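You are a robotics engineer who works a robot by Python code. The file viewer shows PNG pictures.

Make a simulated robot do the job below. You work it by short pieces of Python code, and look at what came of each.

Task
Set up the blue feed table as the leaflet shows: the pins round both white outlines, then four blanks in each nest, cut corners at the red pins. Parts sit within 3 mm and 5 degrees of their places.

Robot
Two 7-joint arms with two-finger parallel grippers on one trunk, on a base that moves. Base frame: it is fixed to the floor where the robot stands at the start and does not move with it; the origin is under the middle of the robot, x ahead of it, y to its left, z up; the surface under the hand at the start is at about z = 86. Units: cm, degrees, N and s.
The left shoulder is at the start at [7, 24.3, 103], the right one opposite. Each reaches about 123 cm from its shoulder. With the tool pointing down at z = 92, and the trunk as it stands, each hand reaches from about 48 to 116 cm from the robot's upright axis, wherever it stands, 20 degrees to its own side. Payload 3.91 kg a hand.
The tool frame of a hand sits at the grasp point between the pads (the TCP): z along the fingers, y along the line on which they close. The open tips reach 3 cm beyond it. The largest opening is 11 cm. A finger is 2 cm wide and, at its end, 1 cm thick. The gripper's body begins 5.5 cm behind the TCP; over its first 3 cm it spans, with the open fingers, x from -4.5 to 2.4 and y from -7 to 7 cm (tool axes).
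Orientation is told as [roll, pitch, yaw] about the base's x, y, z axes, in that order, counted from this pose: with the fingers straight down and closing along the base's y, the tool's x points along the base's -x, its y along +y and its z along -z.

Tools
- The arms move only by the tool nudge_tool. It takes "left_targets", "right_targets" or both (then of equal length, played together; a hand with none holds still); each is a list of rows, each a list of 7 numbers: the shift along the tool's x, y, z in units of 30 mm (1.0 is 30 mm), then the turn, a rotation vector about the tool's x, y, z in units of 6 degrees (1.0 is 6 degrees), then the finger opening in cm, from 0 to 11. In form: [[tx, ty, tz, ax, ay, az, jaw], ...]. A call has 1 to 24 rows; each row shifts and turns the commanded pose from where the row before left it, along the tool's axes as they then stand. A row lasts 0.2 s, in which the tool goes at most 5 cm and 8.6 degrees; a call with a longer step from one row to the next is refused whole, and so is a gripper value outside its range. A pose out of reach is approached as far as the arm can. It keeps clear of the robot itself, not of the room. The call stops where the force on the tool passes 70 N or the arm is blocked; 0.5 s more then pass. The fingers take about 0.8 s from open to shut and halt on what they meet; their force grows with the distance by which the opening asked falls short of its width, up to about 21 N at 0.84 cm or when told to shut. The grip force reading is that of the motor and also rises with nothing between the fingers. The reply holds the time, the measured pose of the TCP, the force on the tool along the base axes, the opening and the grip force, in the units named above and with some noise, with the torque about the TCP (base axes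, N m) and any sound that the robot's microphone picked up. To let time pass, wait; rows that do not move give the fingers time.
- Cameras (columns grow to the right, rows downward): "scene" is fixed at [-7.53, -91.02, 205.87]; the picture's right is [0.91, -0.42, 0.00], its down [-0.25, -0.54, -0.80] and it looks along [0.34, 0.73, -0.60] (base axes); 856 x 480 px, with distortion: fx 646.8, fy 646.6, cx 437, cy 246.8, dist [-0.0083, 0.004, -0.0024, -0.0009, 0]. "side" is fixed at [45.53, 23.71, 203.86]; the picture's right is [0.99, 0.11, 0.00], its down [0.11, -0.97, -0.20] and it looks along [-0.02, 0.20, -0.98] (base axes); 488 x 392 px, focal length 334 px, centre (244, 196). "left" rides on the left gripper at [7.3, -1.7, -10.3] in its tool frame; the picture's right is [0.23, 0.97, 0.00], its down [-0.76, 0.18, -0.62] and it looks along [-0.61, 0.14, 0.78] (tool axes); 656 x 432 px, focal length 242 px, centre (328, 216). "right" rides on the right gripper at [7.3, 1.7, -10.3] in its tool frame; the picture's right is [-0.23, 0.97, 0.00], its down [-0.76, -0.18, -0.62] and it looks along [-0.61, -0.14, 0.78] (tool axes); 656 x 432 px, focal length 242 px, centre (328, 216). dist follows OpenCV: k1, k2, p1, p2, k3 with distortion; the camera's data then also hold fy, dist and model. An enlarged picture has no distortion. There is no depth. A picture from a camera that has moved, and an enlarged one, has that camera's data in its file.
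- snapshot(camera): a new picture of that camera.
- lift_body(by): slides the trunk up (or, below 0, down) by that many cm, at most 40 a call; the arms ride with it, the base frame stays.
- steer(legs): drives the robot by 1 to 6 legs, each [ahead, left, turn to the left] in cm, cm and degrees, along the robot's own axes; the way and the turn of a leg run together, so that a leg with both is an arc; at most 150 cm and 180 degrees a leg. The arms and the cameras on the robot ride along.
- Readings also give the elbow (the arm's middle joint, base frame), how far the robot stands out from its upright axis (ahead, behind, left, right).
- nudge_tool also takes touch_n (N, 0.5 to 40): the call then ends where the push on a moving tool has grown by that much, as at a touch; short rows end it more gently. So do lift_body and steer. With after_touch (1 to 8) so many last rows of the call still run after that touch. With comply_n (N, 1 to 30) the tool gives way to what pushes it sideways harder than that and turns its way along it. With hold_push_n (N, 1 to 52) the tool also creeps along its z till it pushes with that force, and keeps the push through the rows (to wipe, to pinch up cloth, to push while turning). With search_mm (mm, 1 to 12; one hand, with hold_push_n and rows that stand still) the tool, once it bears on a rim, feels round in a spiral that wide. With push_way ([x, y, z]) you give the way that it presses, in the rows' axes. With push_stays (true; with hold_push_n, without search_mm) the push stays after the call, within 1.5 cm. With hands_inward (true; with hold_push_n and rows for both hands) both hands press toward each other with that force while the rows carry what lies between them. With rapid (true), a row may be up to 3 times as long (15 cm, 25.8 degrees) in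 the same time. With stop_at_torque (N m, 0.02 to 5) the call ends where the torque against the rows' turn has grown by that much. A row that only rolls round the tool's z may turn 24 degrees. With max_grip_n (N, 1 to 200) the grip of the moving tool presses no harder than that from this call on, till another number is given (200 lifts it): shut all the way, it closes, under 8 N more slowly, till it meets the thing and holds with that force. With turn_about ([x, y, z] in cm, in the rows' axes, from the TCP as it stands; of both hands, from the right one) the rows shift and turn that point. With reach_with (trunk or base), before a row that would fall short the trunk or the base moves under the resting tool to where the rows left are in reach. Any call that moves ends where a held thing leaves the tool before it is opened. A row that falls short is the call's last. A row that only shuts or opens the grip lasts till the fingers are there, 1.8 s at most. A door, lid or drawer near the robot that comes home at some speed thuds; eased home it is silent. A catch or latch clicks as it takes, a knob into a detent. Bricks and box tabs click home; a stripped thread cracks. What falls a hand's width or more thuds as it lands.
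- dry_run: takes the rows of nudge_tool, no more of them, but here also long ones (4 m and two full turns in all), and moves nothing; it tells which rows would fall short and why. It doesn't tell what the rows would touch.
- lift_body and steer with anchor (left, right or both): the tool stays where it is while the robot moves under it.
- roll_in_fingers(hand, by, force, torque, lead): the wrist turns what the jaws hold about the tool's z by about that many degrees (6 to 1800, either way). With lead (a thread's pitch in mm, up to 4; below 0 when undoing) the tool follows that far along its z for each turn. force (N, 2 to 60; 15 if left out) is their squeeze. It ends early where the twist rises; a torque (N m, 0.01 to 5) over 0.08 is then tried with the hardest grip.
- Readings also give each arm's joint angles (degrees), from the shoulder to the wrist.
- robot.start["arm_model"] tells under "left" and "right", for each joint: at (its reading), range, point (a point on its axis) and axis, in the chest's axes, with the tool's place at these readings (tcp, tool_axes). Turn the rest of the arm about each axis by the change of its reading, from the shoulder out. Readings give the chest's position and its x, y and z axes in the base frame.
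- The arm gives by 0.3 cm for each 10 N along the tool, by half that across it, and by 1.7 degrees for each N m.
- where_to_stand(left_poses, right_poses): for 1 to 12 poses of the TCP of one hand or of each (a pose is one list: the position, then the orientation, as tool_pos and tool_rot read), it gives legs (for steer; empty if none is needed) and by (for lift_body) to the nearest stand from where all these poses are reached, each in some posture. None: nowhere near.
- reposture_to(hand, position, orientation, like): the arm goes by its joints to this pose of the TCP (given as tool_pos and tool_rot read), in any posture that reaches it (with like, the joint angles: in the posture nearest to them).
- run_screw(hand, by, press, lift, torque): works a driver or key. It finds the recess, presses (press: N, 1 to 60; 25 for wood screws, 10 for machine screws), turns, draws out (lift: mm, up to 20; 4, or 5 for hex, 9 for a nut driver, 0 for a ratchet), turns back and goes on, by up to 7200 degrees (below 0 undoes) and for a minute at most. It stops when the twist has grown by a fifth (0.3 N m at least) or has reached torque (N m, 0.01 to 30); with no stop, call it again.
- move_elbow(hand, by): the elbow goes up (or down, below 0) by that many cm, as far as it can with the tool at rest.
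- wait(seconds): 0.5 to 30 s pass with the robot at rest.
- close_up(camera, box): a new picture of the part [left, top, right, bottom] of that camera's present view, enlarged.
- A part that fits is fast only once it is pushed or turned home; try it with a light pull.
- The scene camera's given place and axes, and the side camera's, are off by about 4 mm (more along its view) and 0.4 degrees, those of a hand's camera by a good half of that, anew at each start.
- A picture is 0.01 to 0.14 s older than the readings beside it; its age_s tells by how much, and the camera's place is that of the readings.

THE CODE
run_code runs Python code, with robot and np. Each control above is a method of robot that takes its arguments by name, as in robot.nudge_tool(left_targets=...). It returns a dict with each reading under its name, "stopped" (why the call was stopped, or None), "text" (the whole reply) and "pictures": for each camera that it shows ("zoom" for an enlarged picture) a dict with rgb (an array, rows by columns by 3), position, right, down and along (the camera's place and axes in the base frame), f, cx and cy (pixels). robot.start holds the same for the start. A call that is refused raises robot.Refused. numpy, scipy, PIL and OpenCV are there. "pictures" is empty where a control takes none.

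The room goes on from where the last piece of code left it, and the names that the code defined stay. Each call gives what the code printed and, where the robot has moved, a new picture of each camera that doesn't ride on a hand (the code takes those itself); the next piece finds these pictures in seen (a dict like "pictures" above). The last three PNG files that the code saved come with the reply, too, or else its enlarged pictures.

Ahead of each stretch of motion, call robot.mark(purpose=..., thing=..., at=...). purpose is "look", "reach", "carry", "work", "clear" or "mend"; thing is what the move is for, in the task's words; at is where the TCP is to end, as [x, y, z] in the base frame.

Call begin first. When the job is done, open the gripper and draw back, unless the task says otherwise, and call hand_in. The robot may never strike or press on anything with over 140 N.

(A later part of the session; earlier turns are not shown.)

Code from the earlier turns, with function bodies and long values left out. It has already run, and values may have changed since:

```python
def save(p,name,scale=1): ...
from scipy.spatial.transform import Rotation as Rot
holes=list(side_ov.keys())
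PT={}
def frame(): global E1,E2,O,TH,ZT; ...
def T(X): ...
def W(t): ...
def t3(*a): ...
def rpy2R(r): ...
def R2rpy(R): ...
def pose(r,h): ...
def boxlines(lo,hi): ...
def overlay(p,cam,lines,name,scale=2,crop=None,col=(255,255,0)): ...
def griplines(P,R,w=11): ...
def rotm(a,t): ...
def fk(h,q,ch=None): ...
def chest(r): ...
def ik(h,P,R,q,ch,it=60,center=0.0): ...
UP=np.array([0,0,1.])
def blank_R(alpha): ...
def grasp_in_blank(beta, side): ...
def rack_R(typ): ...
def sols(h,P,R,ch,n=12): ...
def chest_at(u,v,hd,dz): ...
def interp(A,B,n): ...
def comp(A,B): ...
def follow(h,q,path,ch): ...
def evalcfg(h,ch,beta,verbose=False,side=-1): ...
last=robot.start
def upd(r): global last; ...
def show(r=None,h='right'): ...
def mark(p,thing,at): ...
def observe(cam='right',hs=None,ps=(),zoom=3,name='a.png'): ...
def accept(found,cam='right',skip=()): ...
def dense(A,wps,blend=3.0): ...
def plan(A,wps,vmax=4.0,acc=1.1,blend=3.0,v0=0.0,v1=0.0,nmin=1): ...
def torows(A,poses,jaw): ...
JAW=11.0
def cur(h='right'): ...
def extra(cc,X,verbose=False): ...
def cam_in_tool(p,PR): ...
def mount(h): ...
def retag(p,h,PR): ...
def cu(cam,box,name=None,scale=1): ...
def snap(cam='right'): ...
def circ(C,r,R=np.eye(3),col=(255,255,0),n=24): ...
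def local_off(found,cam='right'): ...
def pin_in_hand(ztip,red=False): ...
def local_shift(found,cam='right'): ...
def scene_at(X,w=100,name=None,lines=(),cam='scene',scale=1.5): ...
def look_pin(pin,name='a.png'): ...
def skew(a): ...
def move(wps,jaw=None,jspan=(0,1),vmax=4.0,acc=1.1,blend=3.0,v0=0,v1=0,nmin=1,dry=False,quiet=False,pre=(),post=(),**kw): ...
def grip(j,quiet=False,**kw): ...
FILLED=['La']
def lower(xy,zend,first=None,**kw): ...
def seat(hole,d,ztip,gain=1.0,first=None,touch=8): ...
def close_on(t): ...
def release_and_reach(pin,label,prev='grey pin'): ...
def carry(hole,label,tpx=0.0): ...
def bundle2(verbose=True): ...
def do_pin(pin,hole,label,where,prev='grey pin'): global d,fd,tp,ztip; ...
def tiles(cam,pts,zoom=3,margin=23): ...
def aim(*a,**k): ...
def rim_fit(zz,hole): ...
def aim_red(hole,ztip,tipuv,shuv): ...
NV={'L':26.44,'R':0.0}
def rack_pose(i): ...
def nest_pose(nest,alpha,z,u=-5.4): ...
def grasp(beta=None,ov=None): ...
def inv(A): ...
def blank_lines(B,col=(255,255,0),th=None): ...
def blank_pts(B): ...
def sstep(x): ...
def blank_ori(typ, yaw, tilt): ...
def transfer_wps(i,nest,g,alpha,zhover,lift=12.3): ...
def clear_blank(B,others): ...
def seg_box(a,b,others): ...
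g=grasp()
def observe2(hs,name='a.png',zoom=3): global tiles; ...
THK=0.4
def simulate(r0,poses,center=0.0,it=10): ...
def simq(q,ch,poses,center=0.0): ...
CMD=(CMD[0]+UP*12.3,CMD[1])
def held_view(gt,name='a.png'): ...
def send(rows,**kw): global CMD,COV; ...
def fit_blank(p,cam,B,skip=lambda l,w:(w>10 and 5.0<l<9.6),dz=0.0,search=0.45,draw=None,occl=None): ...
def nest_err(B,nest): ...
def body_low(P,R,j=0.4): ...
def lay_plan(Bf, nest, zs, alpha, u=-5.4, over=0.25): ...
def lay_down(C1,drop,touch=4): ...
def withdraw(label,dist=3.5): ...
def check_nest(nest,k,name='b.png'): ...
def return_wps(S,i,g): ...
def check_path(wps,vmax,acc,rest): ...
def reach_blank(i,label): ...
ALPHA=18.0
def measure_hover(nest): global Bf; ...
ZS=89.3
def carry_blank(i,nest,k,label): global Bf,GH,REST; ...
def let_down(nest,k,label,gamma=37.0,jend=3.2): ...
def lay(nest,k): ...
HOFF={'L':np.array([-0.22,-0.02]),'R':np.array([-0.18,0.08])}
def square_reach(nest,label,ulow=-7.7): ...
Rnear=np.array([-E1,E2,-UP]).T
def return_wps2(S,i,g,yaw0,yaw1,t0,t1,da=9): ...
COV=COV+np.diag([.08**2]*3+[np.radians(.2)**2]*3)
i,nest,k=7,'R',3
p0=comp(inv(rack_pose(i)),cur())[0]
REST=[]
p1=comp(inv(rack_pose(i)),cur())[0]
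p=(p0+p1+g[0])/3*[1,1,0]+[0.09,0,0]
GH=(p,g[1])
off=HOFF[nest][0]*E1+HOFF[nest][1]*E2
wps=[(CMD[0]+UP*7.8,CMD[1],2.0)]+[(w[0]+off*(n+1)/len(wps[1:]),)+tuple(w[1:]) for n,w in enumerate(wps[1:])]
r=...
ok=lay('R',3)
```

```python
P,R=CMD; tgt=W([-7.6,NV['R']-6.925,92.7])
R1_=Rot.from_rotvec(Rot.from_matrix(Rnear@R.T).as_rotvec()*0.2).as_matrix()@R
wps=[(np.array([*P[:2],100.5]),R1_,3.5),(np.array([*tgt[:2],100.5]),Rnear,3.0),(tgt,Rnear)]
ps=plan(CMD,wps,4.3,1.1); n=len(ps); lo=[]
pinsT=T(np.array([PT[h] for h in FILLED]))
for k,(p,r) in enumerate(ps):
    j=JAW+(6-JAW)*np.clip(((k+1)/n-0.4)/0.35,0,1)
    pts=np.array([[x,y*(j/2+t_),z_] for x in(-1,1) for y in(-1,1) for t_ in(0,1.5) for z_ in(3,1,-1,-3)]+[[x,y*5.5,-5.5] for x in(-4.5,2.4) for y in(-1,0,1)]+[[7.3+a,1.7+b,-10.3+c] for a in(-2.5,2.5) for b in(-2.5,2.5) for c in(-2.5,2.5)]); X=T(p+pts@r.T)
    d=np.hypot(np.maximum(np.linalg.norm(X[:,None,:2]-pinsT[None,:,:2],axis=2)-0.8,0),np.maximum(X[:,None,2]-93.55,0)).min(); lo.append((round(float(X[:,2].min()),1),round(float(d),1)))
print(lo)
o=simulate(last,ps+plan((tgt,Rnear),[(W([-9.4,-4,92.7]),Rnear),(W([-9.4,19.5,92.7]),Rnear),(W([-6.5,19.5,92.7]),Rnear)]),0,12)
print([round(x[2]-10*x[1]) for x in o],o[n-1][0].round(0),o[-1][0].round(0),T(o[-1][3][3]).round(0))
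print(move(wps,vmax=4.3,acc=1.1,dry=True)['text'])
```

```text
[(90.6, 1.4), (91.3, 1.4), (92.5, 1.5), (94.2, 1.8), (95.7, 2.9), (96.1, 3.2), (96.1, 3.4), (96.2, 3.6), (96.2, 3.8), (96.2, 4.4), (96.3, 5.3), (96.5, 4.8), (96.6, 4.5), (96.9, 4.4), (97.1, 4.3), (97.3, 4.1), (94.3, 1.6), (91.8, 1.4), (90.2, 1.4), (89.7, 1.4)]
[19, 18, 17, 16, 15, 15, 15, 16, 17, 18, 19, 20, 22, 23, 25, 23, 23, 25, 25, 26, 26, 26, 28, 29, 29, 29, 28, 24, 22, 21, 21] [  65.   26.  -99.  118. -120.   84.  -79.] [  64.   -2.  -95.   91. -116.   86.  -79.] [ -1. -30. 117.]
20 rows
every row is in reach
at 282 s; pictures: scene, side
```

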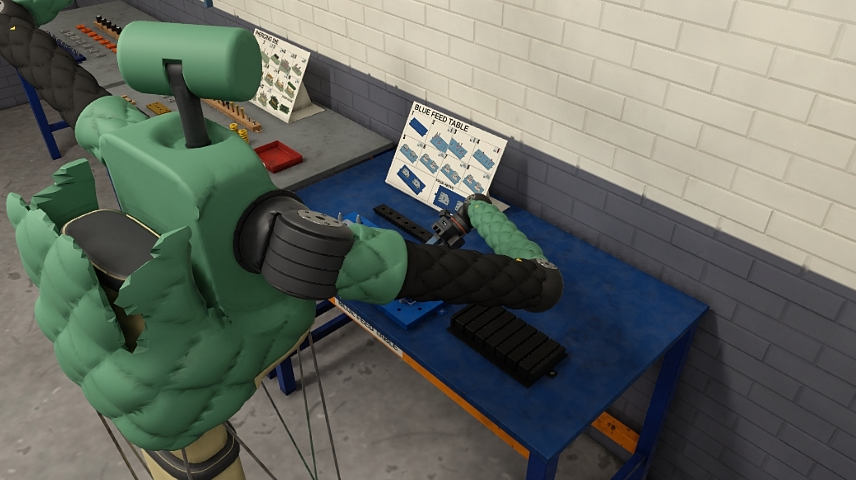

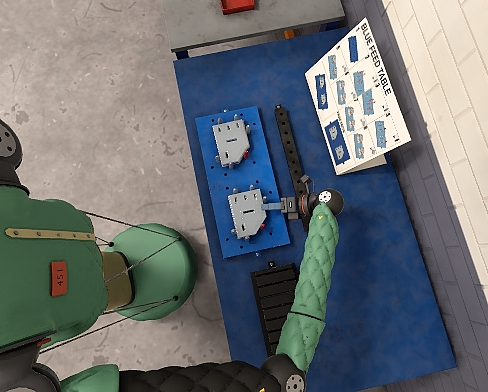

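```python
tgt=W([-7.5,NV['R']-6.925,92.7])
wps=[(np.array([*P[:2],100.5]),R1_,3.5),(W([-8.2,NV['R']-6.925,100.5]),Rnear,3.0),(tgt,Rnear)]
mark('mend','blank 6 in the right nest',tgt+E1*0.8)
r=move(wps,jaw=6.0,jspan=(0.4,0.75),vmax=4.3,acc=1.0)
free=[n for n in holes if n not in FILLED]
fd=observe(hs=free,name=None); t,n=local_shift(fd); print(n,'shift',round(t@E1,2),round(t@E2,2),round(t[2],2))
P,R=cur(); zh=cu('right',[220,90,460,250]); Bn=nest_pose('R',0,ZS+1.4,-5.5)
overlay(zh,'right',griplines(P,R,last['right_grip_width'])[:24]+blank_lines((Bn[0]+t,Bn[1]),(0,255,0))[5:],'a.png',2)
zs=scene_at(W([0,-8.4,90]),81,'b.png',cam='side',scale=2)
```

```text
t=286.0 stop=None T=[-7.56 -6.83 92.74] rot=[0.0, -0.1, 18.9] F(uvz)=[-0.6  0.6  0.2] M=[-0.03, -0.01, -0.01] w=6.04 gf=0.0 q=[65.8, 26.1, -99.5, 117.9, -119.4, 83.1, -78.8] elb=[ -2. -56. 120.]
   track err (array([-0.06,  0.1 ,  0.04]), array([ 0.03, -0.09,  0.2 ]))
Rd2 [ 0.4 -0.4] Re2 [ 0.3 -0.8] Ld2 [ 4.8 -0.1] Ra2 [ 3.4 -0. ] 
4 shift -0.03 0.05 0.05
at 286 s; pictures: scene, side, a.png, b.png
```

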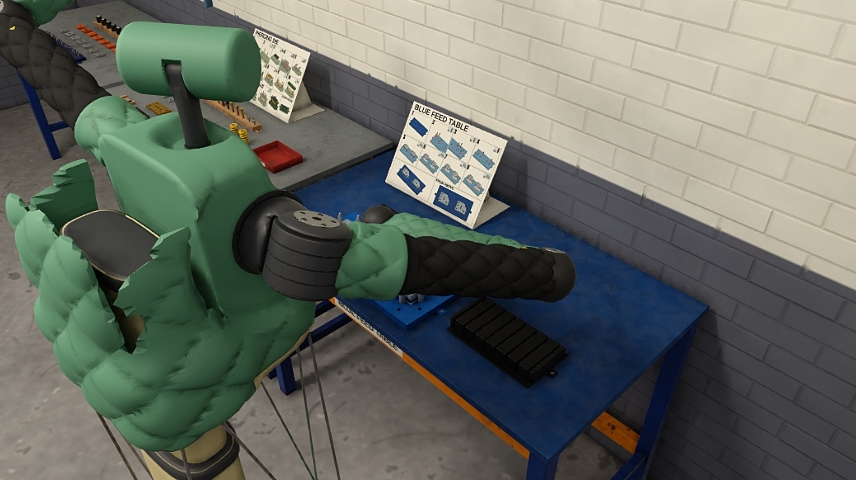

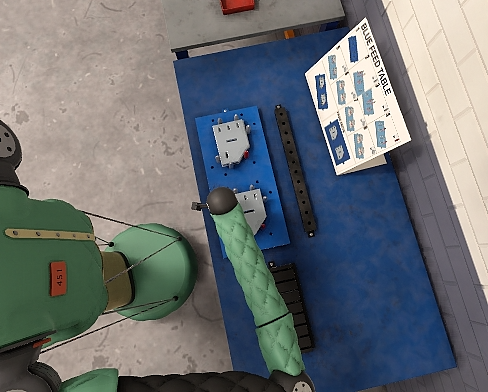

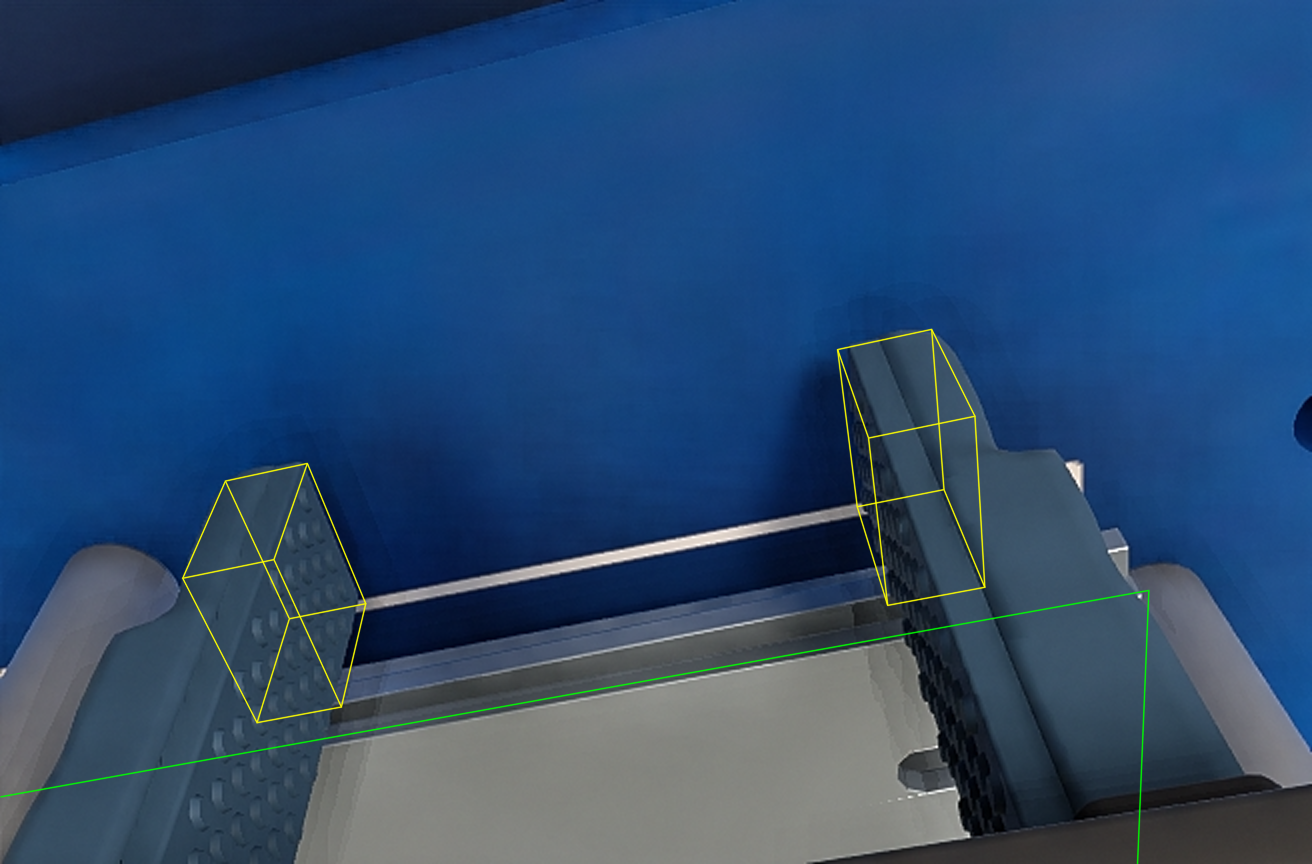

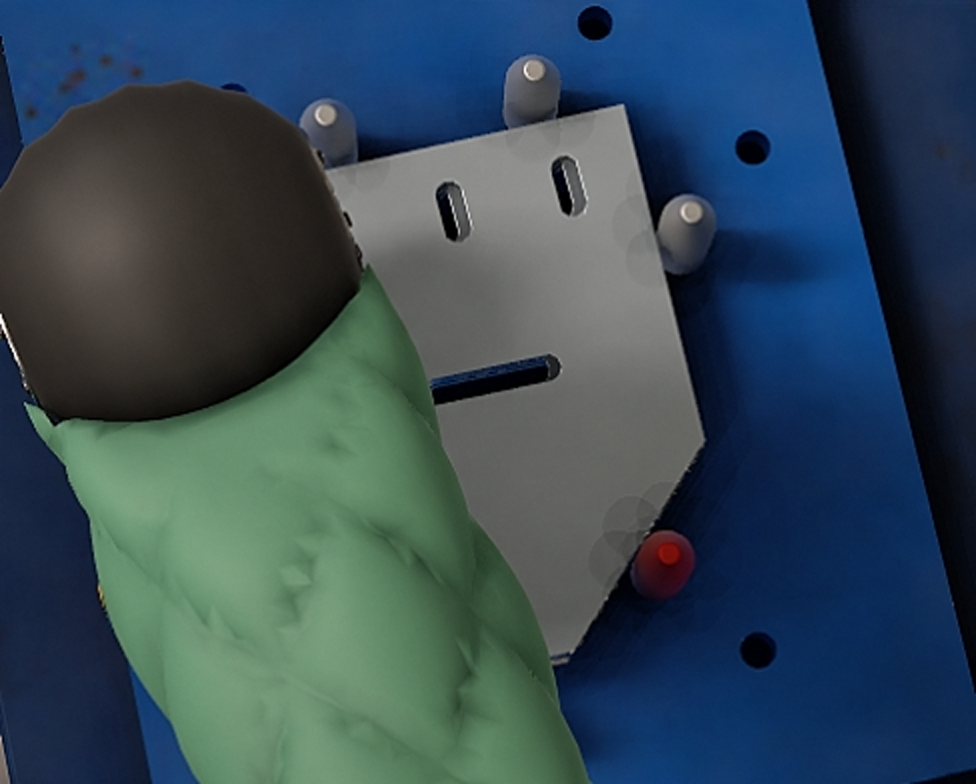

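```python
def push(steps):
    A=CMD; ps=[(A[0]+E1*x,A[1]) for x in np.cumsum(steps)]
    r=send(torows(A,ps,JAW),touch_n=12); show(r); return r
def top_fit(nest,name='b.png',skip=lambda l,w:(w<7.0)):
    B=nest_pose(nest,0,ZS+THK*3.5,-5.5); zs=scene_at(W([0,NV[nest]-8.4,90]),81,None,cam='side',scale=2)
    Bf,x,rep=fit_blank(zs,'side',B,skip=skip,search=0.3,draw=name); print('top blank du,dv,yaw',x.round(2),rep); return x
push([0.25,0.25,0.2,0.12,0.06]); x=top_fit('R')
fd=observe(hs=free,name=None); t,n=local_shift(fd); P,R=cur(); print('finger face u',round(T(P-t)[0]+1,2))
zh=cu('right',[220,90,460,250]); overlay(zh,'right',blank_lines((Bn[0]+t,Bn[1]),(0,255,0))[5:],'a.png',2);
```

```text
t=287.5 stop=None T=[-6.72 -7.04 92.66] rot=[-0.1, 0.1, 19.1] F(uvz)=[-3.   1.   0.9] M=[0.01, 0.11, 0.12] w=6.05 gf=0.0 q=[66.1, 26.3, -99.3, 117.0, -118.9, 82.7, -80.0] elb=[ -2. -56. 120.]
top blank du,dv,yaw [ 0.19 -0.04  0.01] [(0, None), (0, None), (12, 0.01), (23, -0.0), (9, 0.01)]
Rd2 [-7.4 -2.4] Re2 [-9.4 -3.4] Ld2 [-6.7 -5.1] Ra2 [-6.9 -4.6] 
finger face u -5.59
at 287 s; pictures: scene, side, b.png, a.png
```

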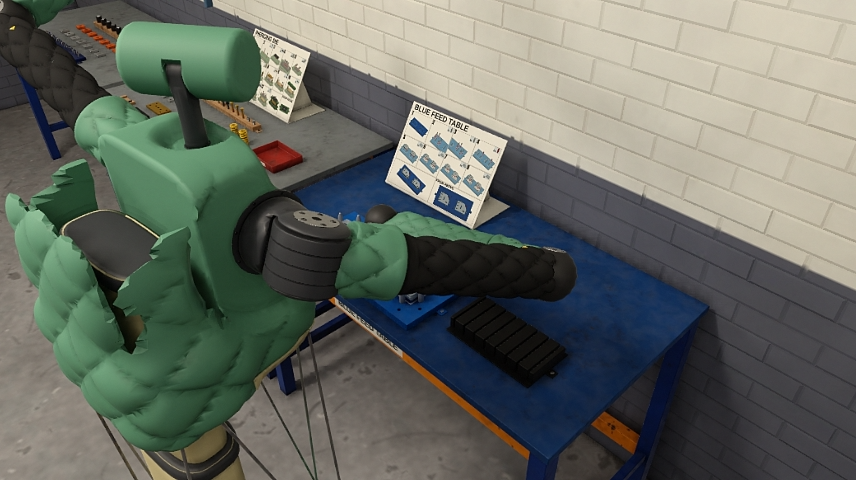

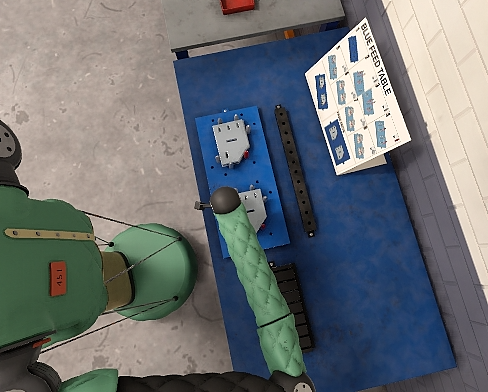

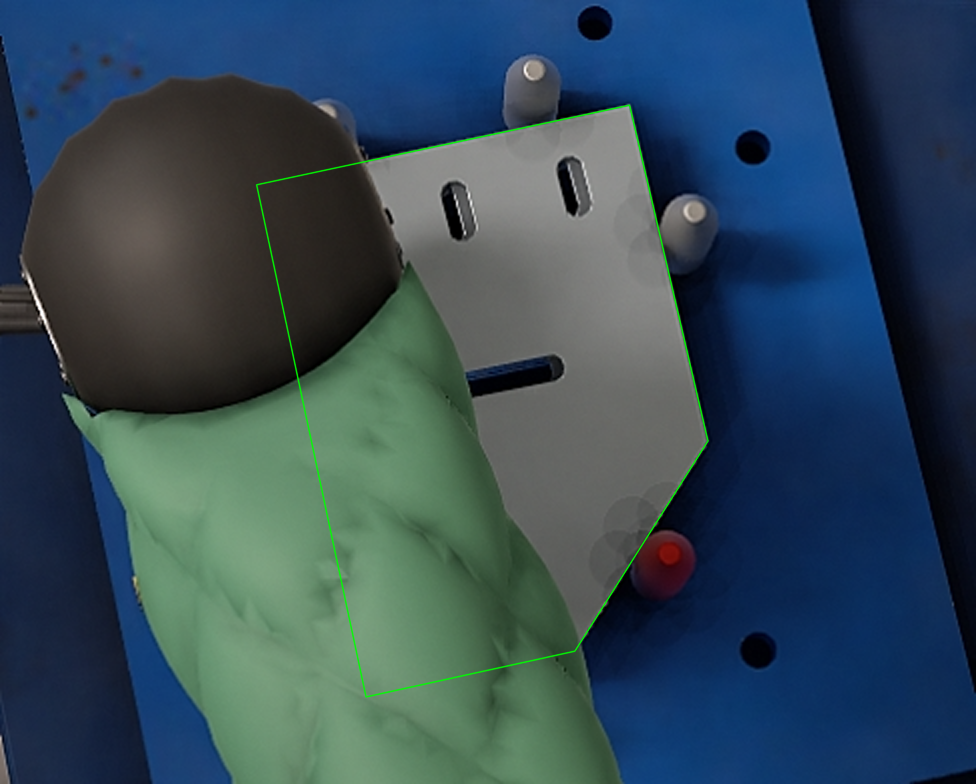

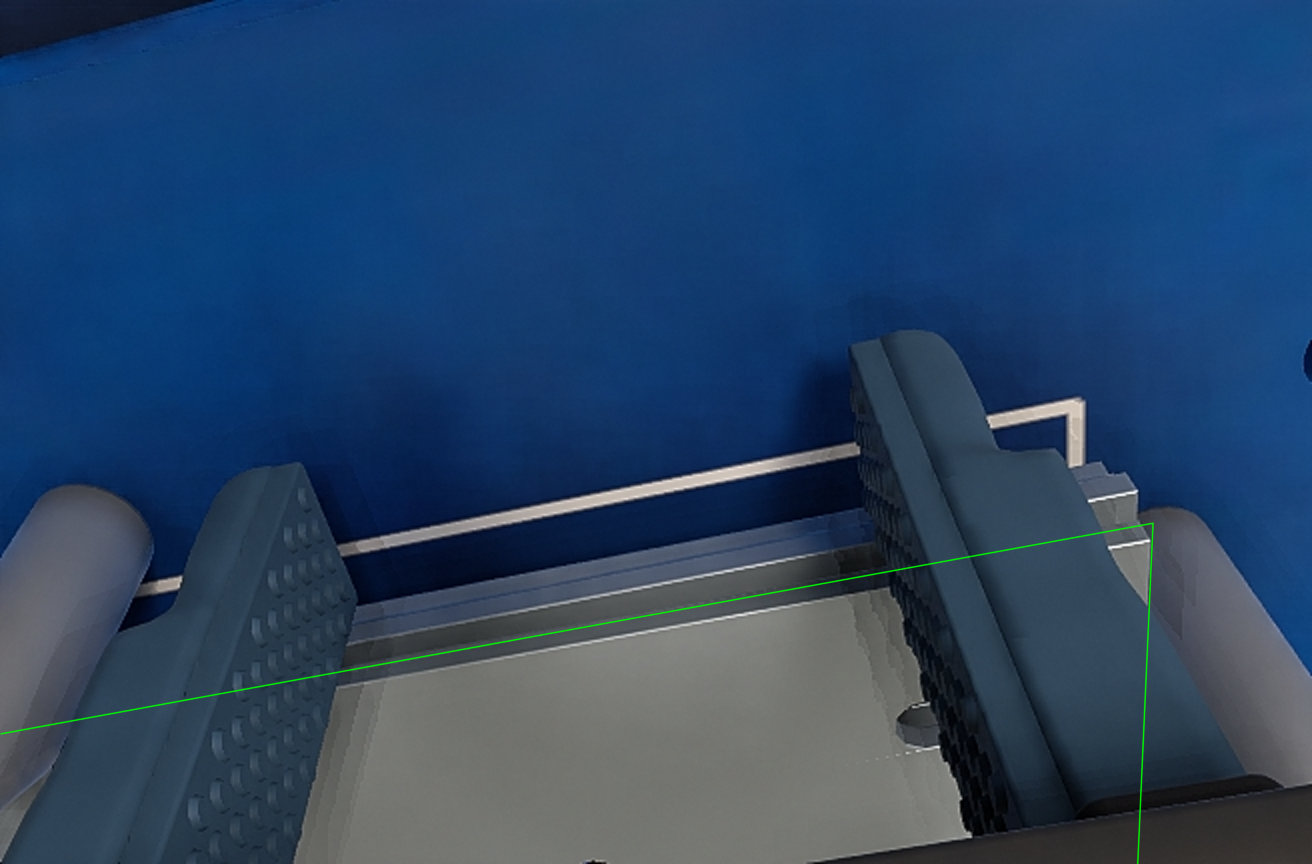

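```python
vL=19.9; wps=[(W([-9.8,-5.5,92.7]),Rnear,2.0),(W([-9.8,vL,92.7]),Rnear,1.8),(W([-7.5,vL,92.7]),Rnear)]
ps=plan(CMD,wps,3.5,0.7); print(T(np.array([p for p,_ in ps]))[:,:2].round(1).tolist())
if check_path(wps,3.5,0.7,[]):
    mark('mend','blank 7 in the left nest',W([-6.45,vL,92.7])); r=move(wps,vmax=3.5,acc=0.7)
    fd=observe(hs=free,name=None); t,n=local_shift(fd); P,R=cur(); face=T(P-t)[0]+1; print(n,'finger face u',round(face,2))
    Bn=nest_pose('L',0,ZS+1.4,-5.5); zh=cu('right',[220,90,460,250]); overlay(zh,'right',blank_lines((Bn[0]+t,Bn[1]),(0,255,0))[5:],'a.png',2)
    x=check_nest('R',3)
```

```text
[[-6.9, -6.8], [-7.8, -6.4], [-9.2, -5.4], [-9.8, -3.3], [-9.8, -0.3], [-9.8, 3.1], [-9.8, 6.5], [-9.8, 9.9], [-9.8, 13.3], [-9.8, 16.2], [-9.8, 18.6], [-8.8, 19.8], [-7.8, 19.9], [-7.5, 19.9]]
14 rows
joint margin 21, arm axis to rack 99.0; every row is in reach
t=291.2 stop=None T=[-7.37 19.76 92.56] rot=[0.1, -0.2, 18.9] F(uvz)=[ 0.2 -0.3 -1.1] M=[0.02, 0.02, 0.0] w=6.03 gf=0.1 q=[65.1, -1.9, -96.6, 91.4, -115.7, 85.2, -78.4] elb=[ -1. -30. 118.]
   track err (array([ 0.13, -0.14, -0.14]), array([ 0.16, -0.16,  0.2 ]))
Ld2 [-3.2 -3.9] Ra2 [-2.2 -4.3] Le2 [-4.3 -3.7] La2 [-7.3 -2.2] 
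4 finger face u -6.31
in nest: du,dv,yaw [-0.13 -0.06  0.22] [(25, -0.0), (0, None), (1, -0.1), (6, 0.0), (4, -0.04)]
at 291 s; pictures: scene, side, a.png, b.png
```

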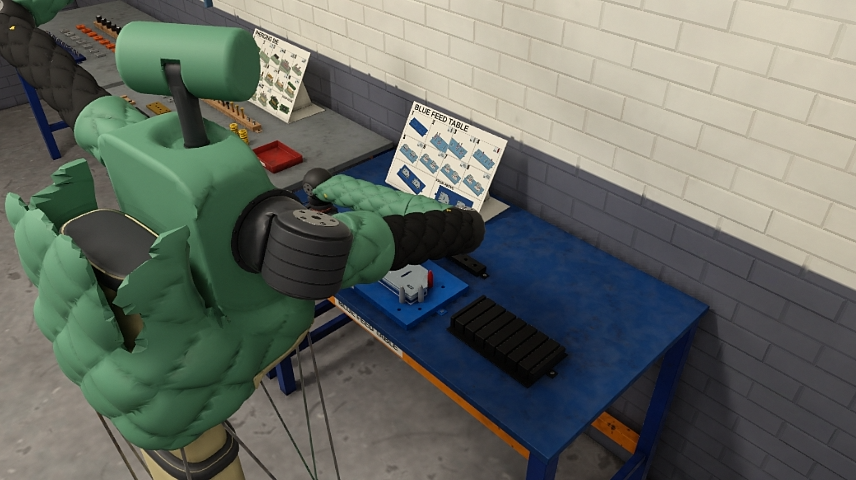

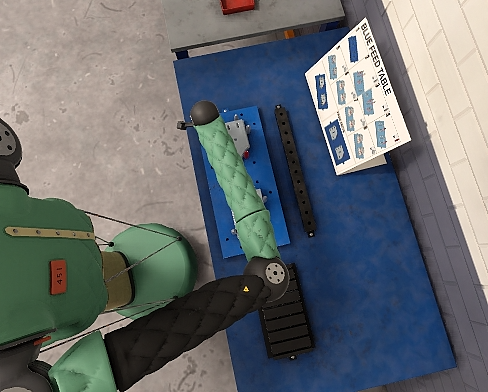

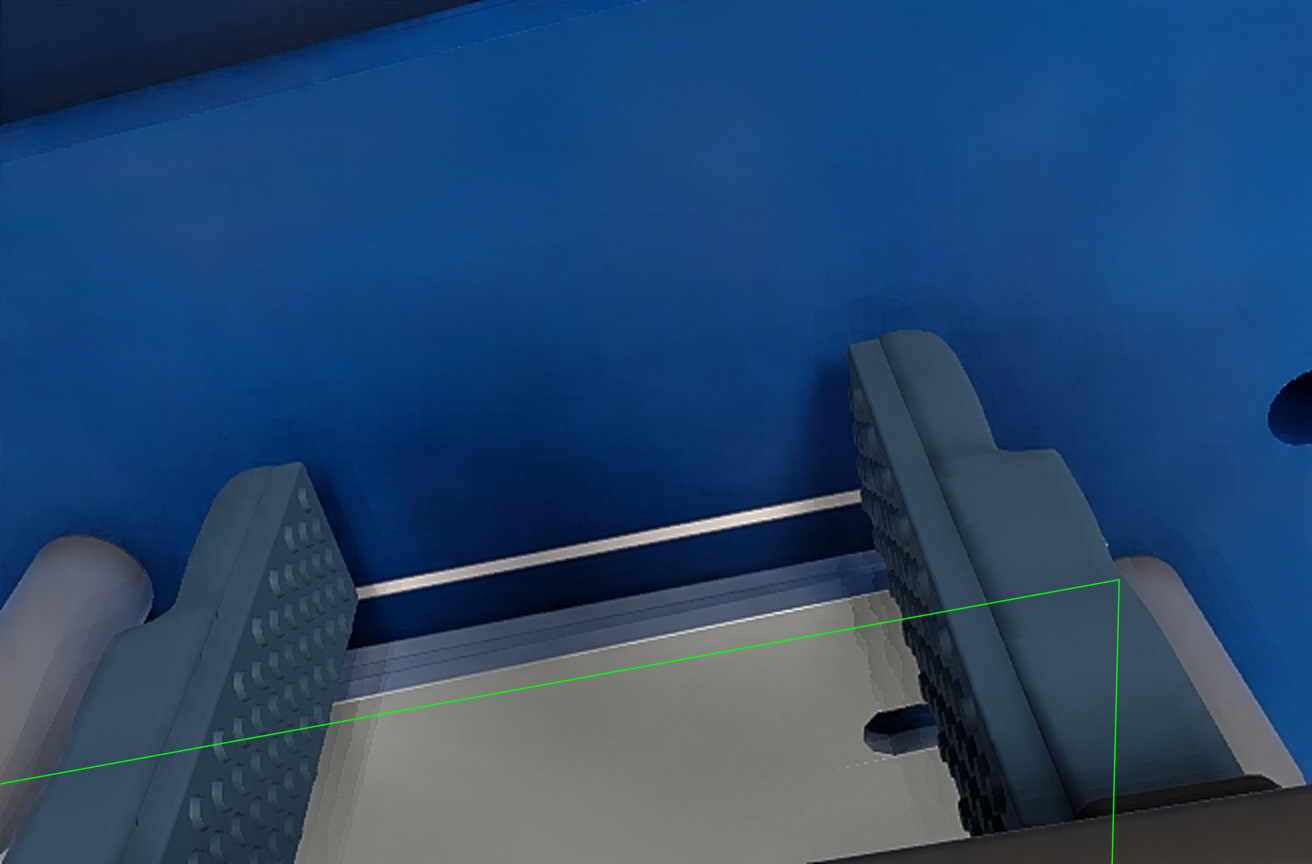

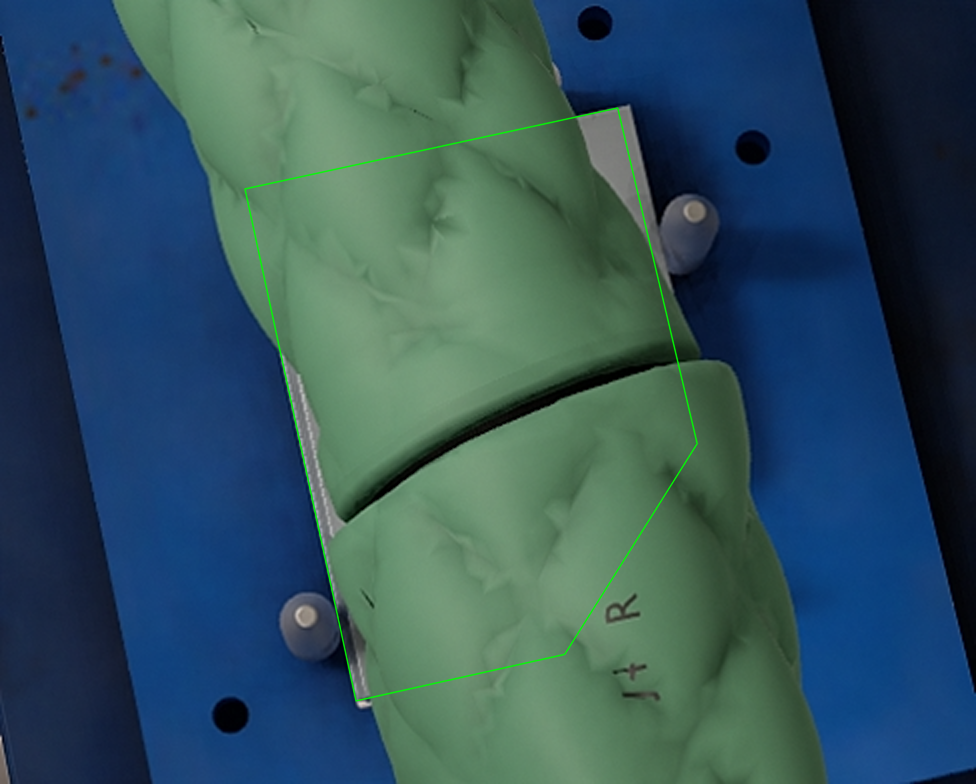

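```python
push([0.25,0.25,0.2,0.11,0.05]); x=top_fit('L')
fd=observe(hs=free,name=None); t,n=local_shift(fd); P,R=cur(); print('finger face u',round(T(P-t)[0]+1,2))
zh=cu('right',[220,90,460,250]); overlay(zh,'right',blank_lines((Bn[0]+t,Bn[1]),(0,255,0))[5:],'a.png',2);
```

```text
t=292.4 stop=None T=[-6.71 19.82 92.67] rot=[0.1, -0.2, 18.9] F(uvz)=[-1.7 -1.2  0.6] M=[-0.04, -0.01, -0.02] w=6.05 gf=0.1 q=[65.3, -1.8, -96.4, 90.8, -115.4, 85.0, -79.2] elb=[ -1. -30. 118.]
top blank du,dv,yaw [-0.08 -0.04  0.25] [(0, None), (0, None), (11, -0.0), (23, 0.0), (9, -0.0)]
Rr2 [ 17.2 -22. ] Ra2 [-4.2 -6.4] Ld2 [-4.1 -6.1] Le2 [-4.7 -7.5] La2 [-2.8 -5.4] 
finger face u -5.55
at 292 s; pictures: scene, side, b.png, a.png
```

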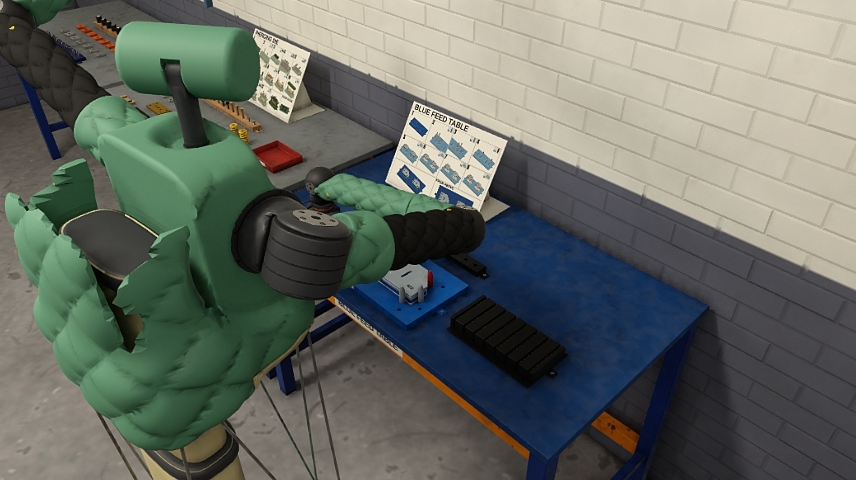

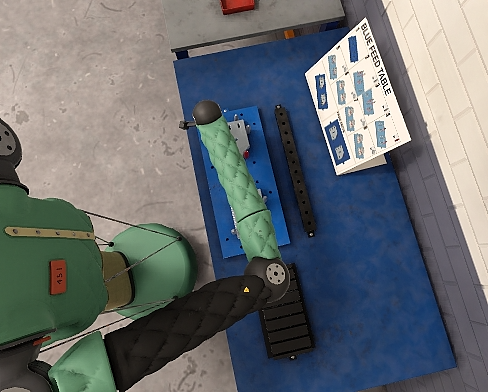

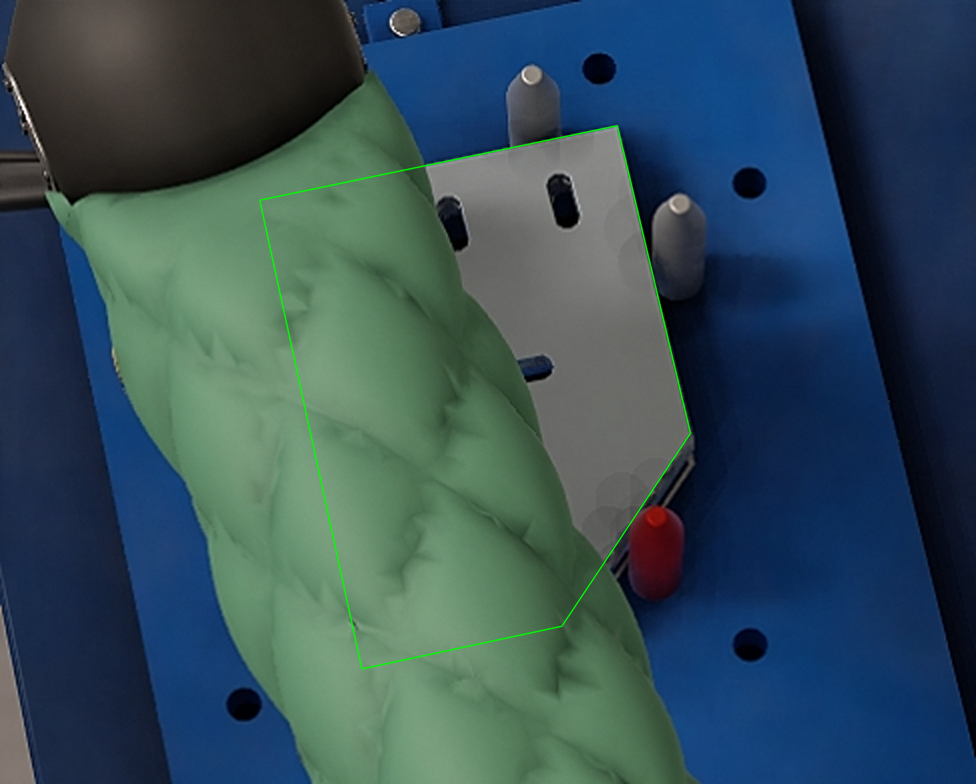

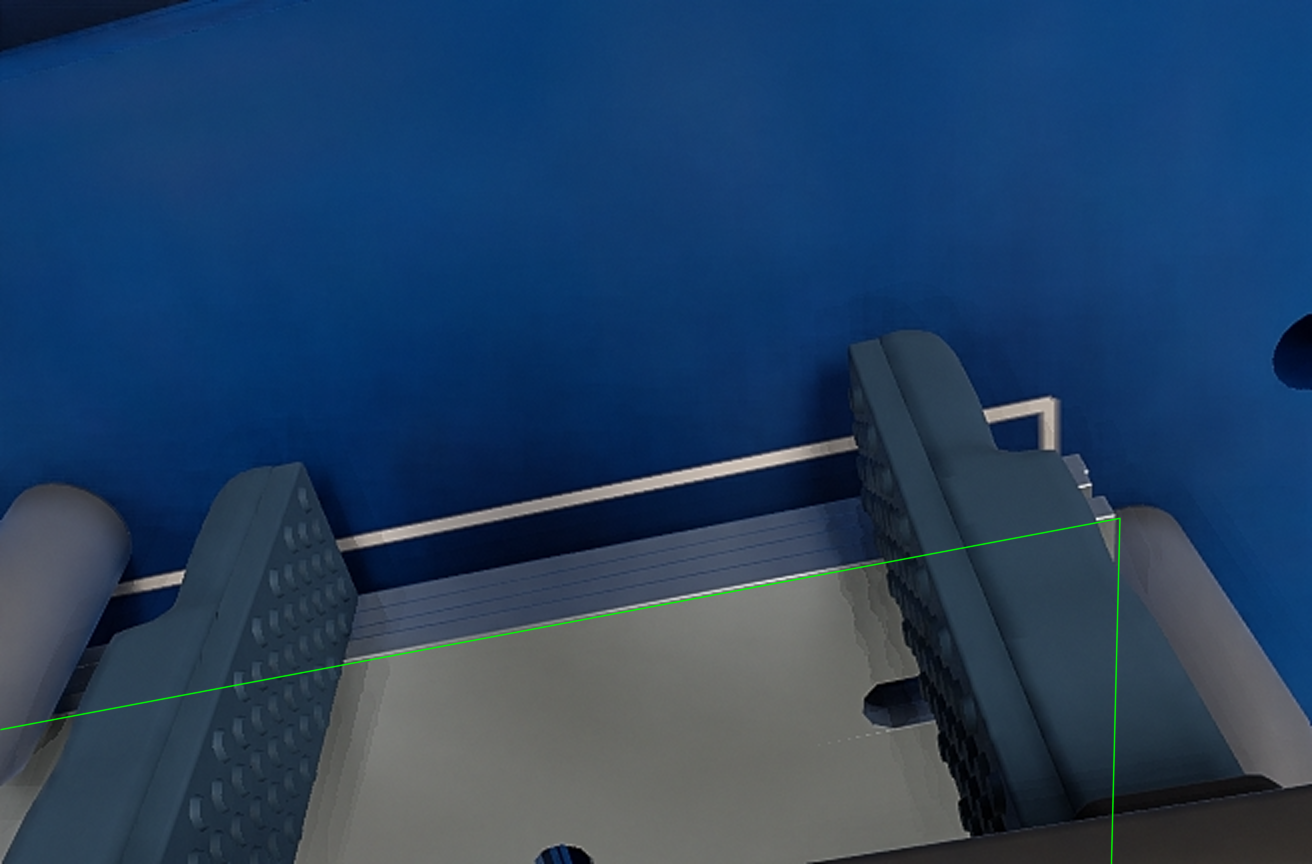

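```python
end=W([-3,-32,116]); wps=[(W([-8.6,19.9,93.2]),Rnear,1.2),(W([-9.0,19.0,104]),Rnear,5.0),(end,Rnear)]
if check_path(wps,4.3,1.0,[]):
    mark('clear','blue feed table',end); r=move(wps,jaw=11.0,jspan=(0.45,0.8),vmax=4.3,acc=1.0)
    xL=check_nest('L',3,'a.png'); xR=check_nest('R',3,'b.png')
    pr=snap(); save(pr,'c.png',2)
```

```text
20 rows
joint margin 9, arm axis to rack 99.0; every row is in reach
t=296.9 stop=None T=[ -3.06 -31.93 116.09] rot=[0.0, -0.4, 19.1] F(uvz)=[ 0.4 -0.3  0.2] M=[-0.02, -0.05, -0.01] w=11.0 gf=0.2 q=[75.9, 58.1, -81.9, 135.4, -98.6, 92.3, -97.8] elb=[-14. -81. 133.]
   track err (array([-0.06,  0.07,  0.09]), array([ 0.13, -0.38,  0.4 ]))
in nest: du,dv,yaw [-0.09 -0.04  0.16] [(35, 0.01), (13, 0.01), (15, 0.02), (23, 0.01), (25, 0.01)]
in nest: du,dv,yaw [ 0.19 -0.03 -0.07] [(35, 0.01), (13, 0.02), (15, 0.01), (23, -0.0), (25, 0.01)]
at 297 s; pictures: scene, side, a.png, b.png, c.png
```

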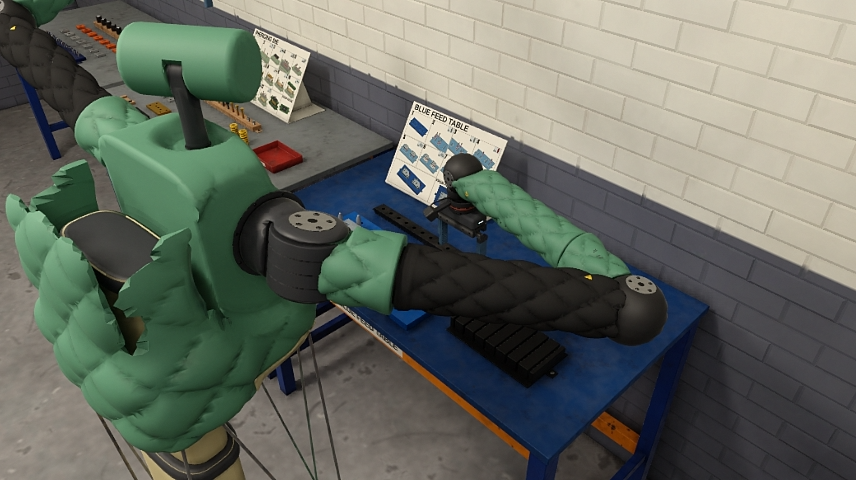

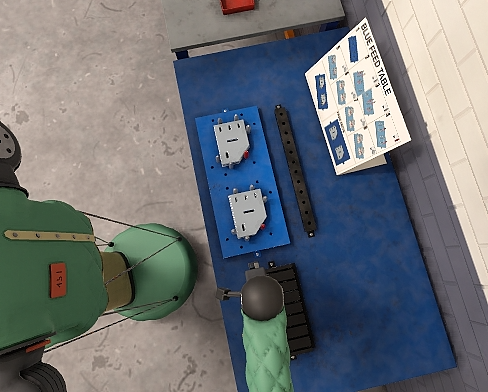

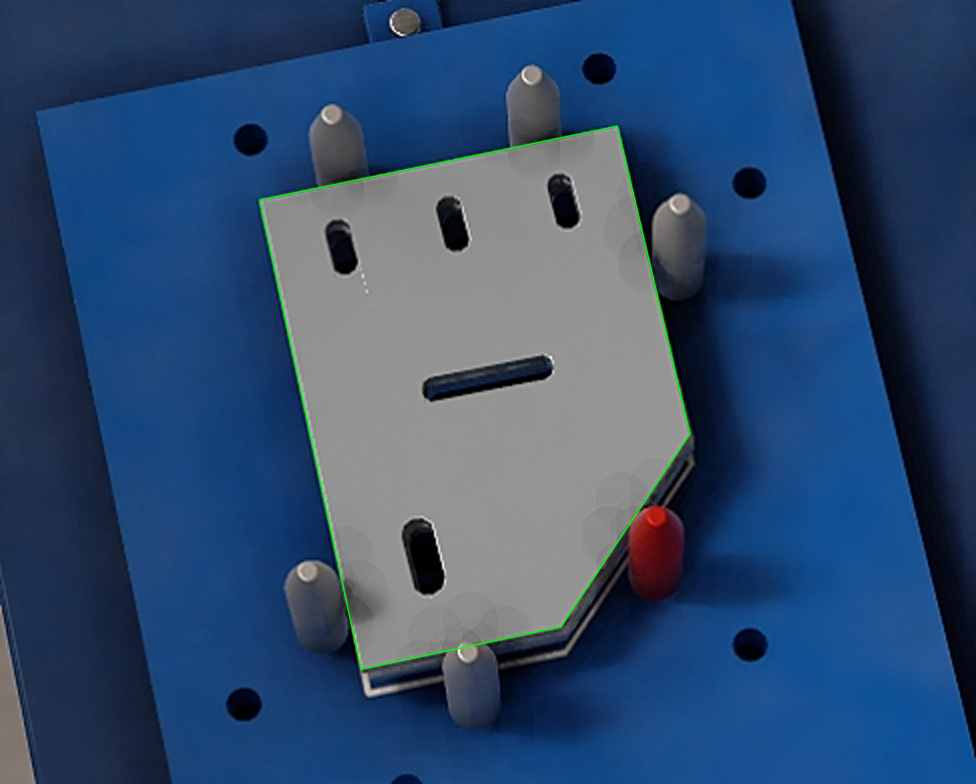

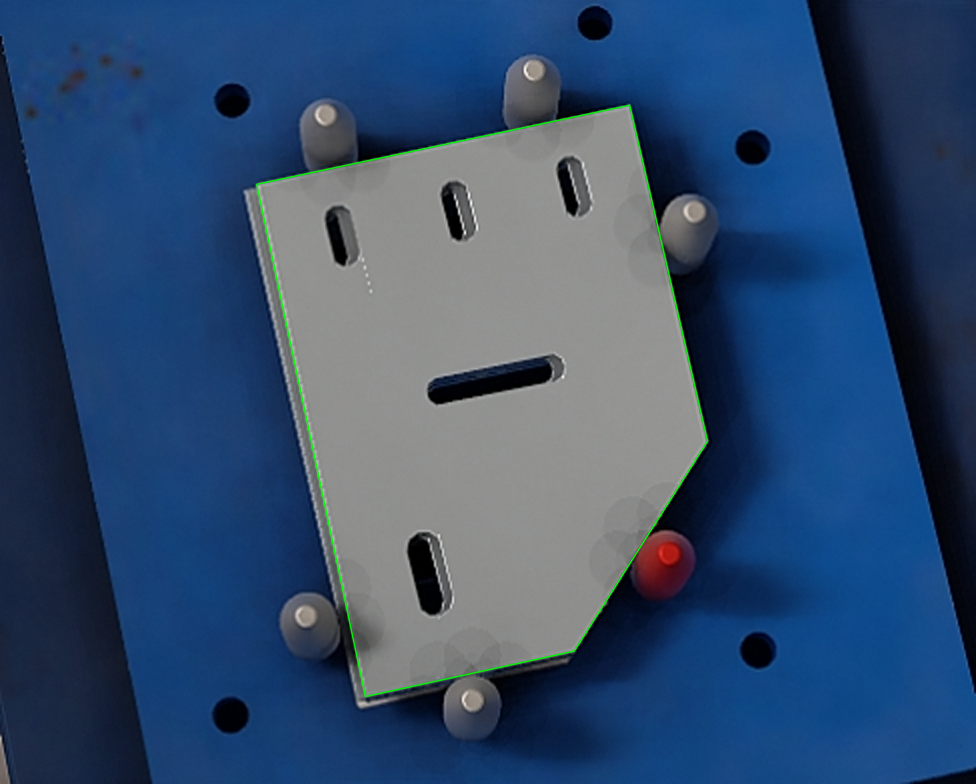

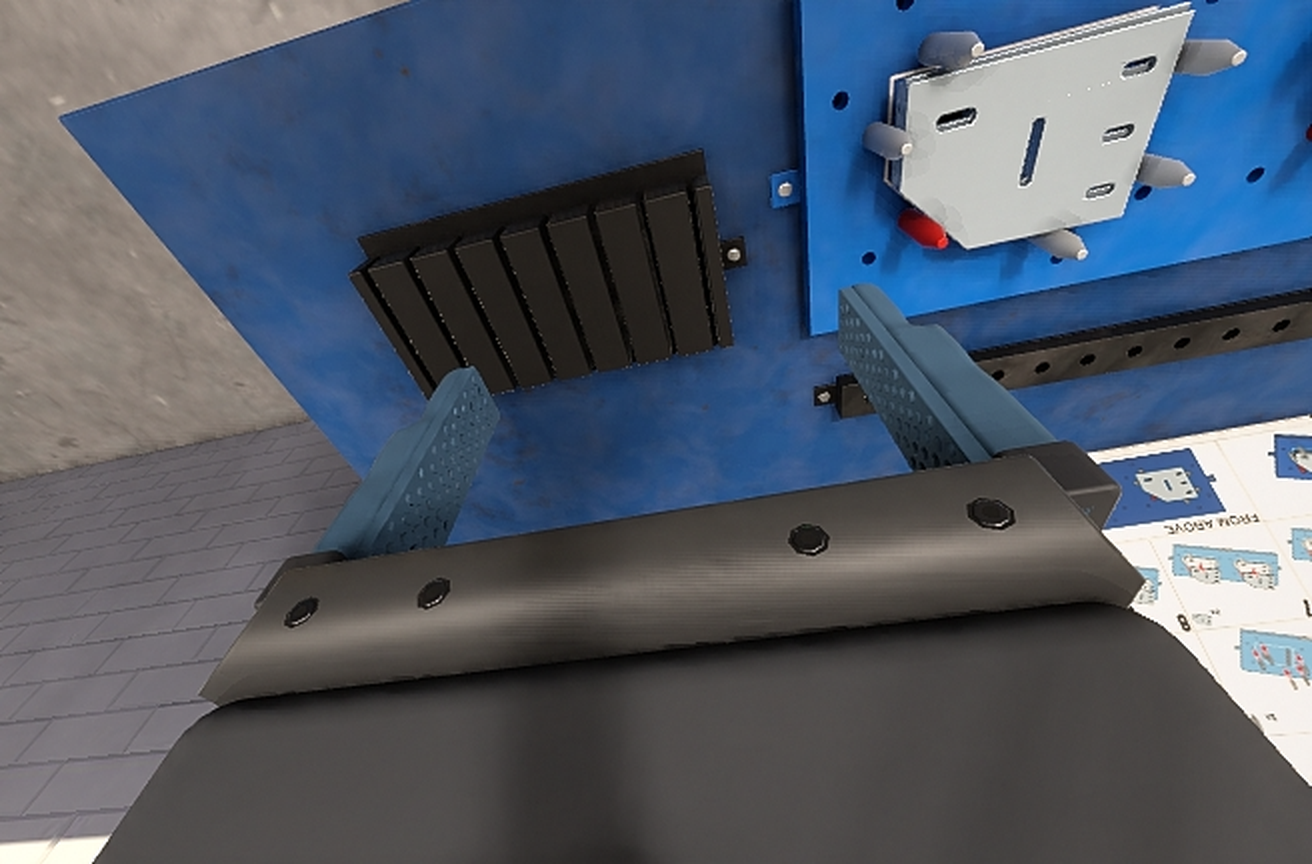

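```python
from PIL import Image
r1=robot.snapshot(camera="side")
r2=robot.snapshot(camera="scene")
Image.fromarray(r1["pictures"]["side"]["rgb"]).resize((976,784),Image.LANCZOS).save("final_side.png")
Image.fromarray(r2["pictures"]["scene"]["rgb"]).save("final_scene.png")
print(r2["text"][:1200])
```

```text
taken
at 297 s; pictures: final_side.png, final_scene.png
```

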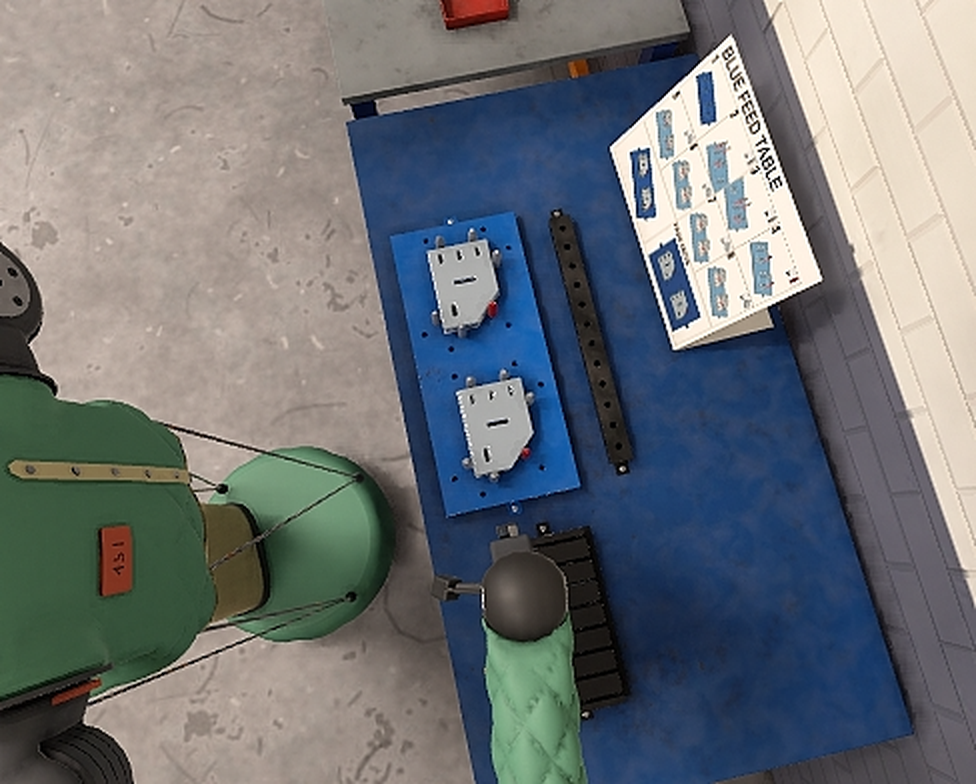

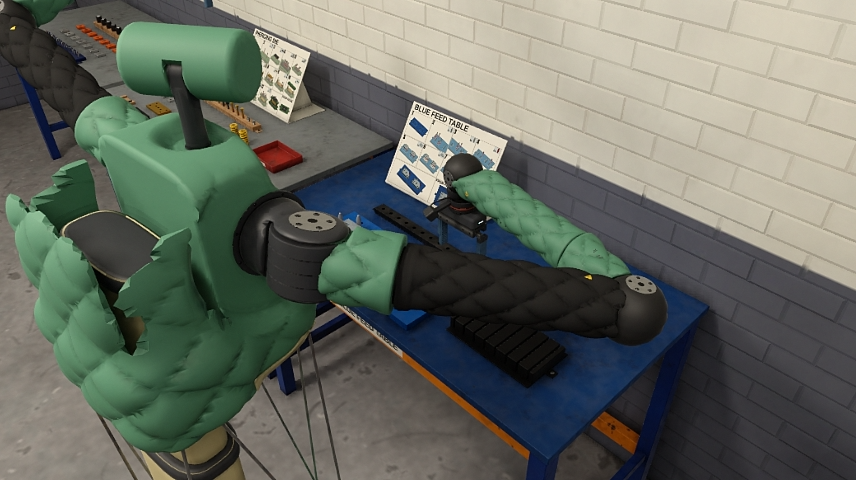

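Request:
hand_in()

```text
Handed in.
```

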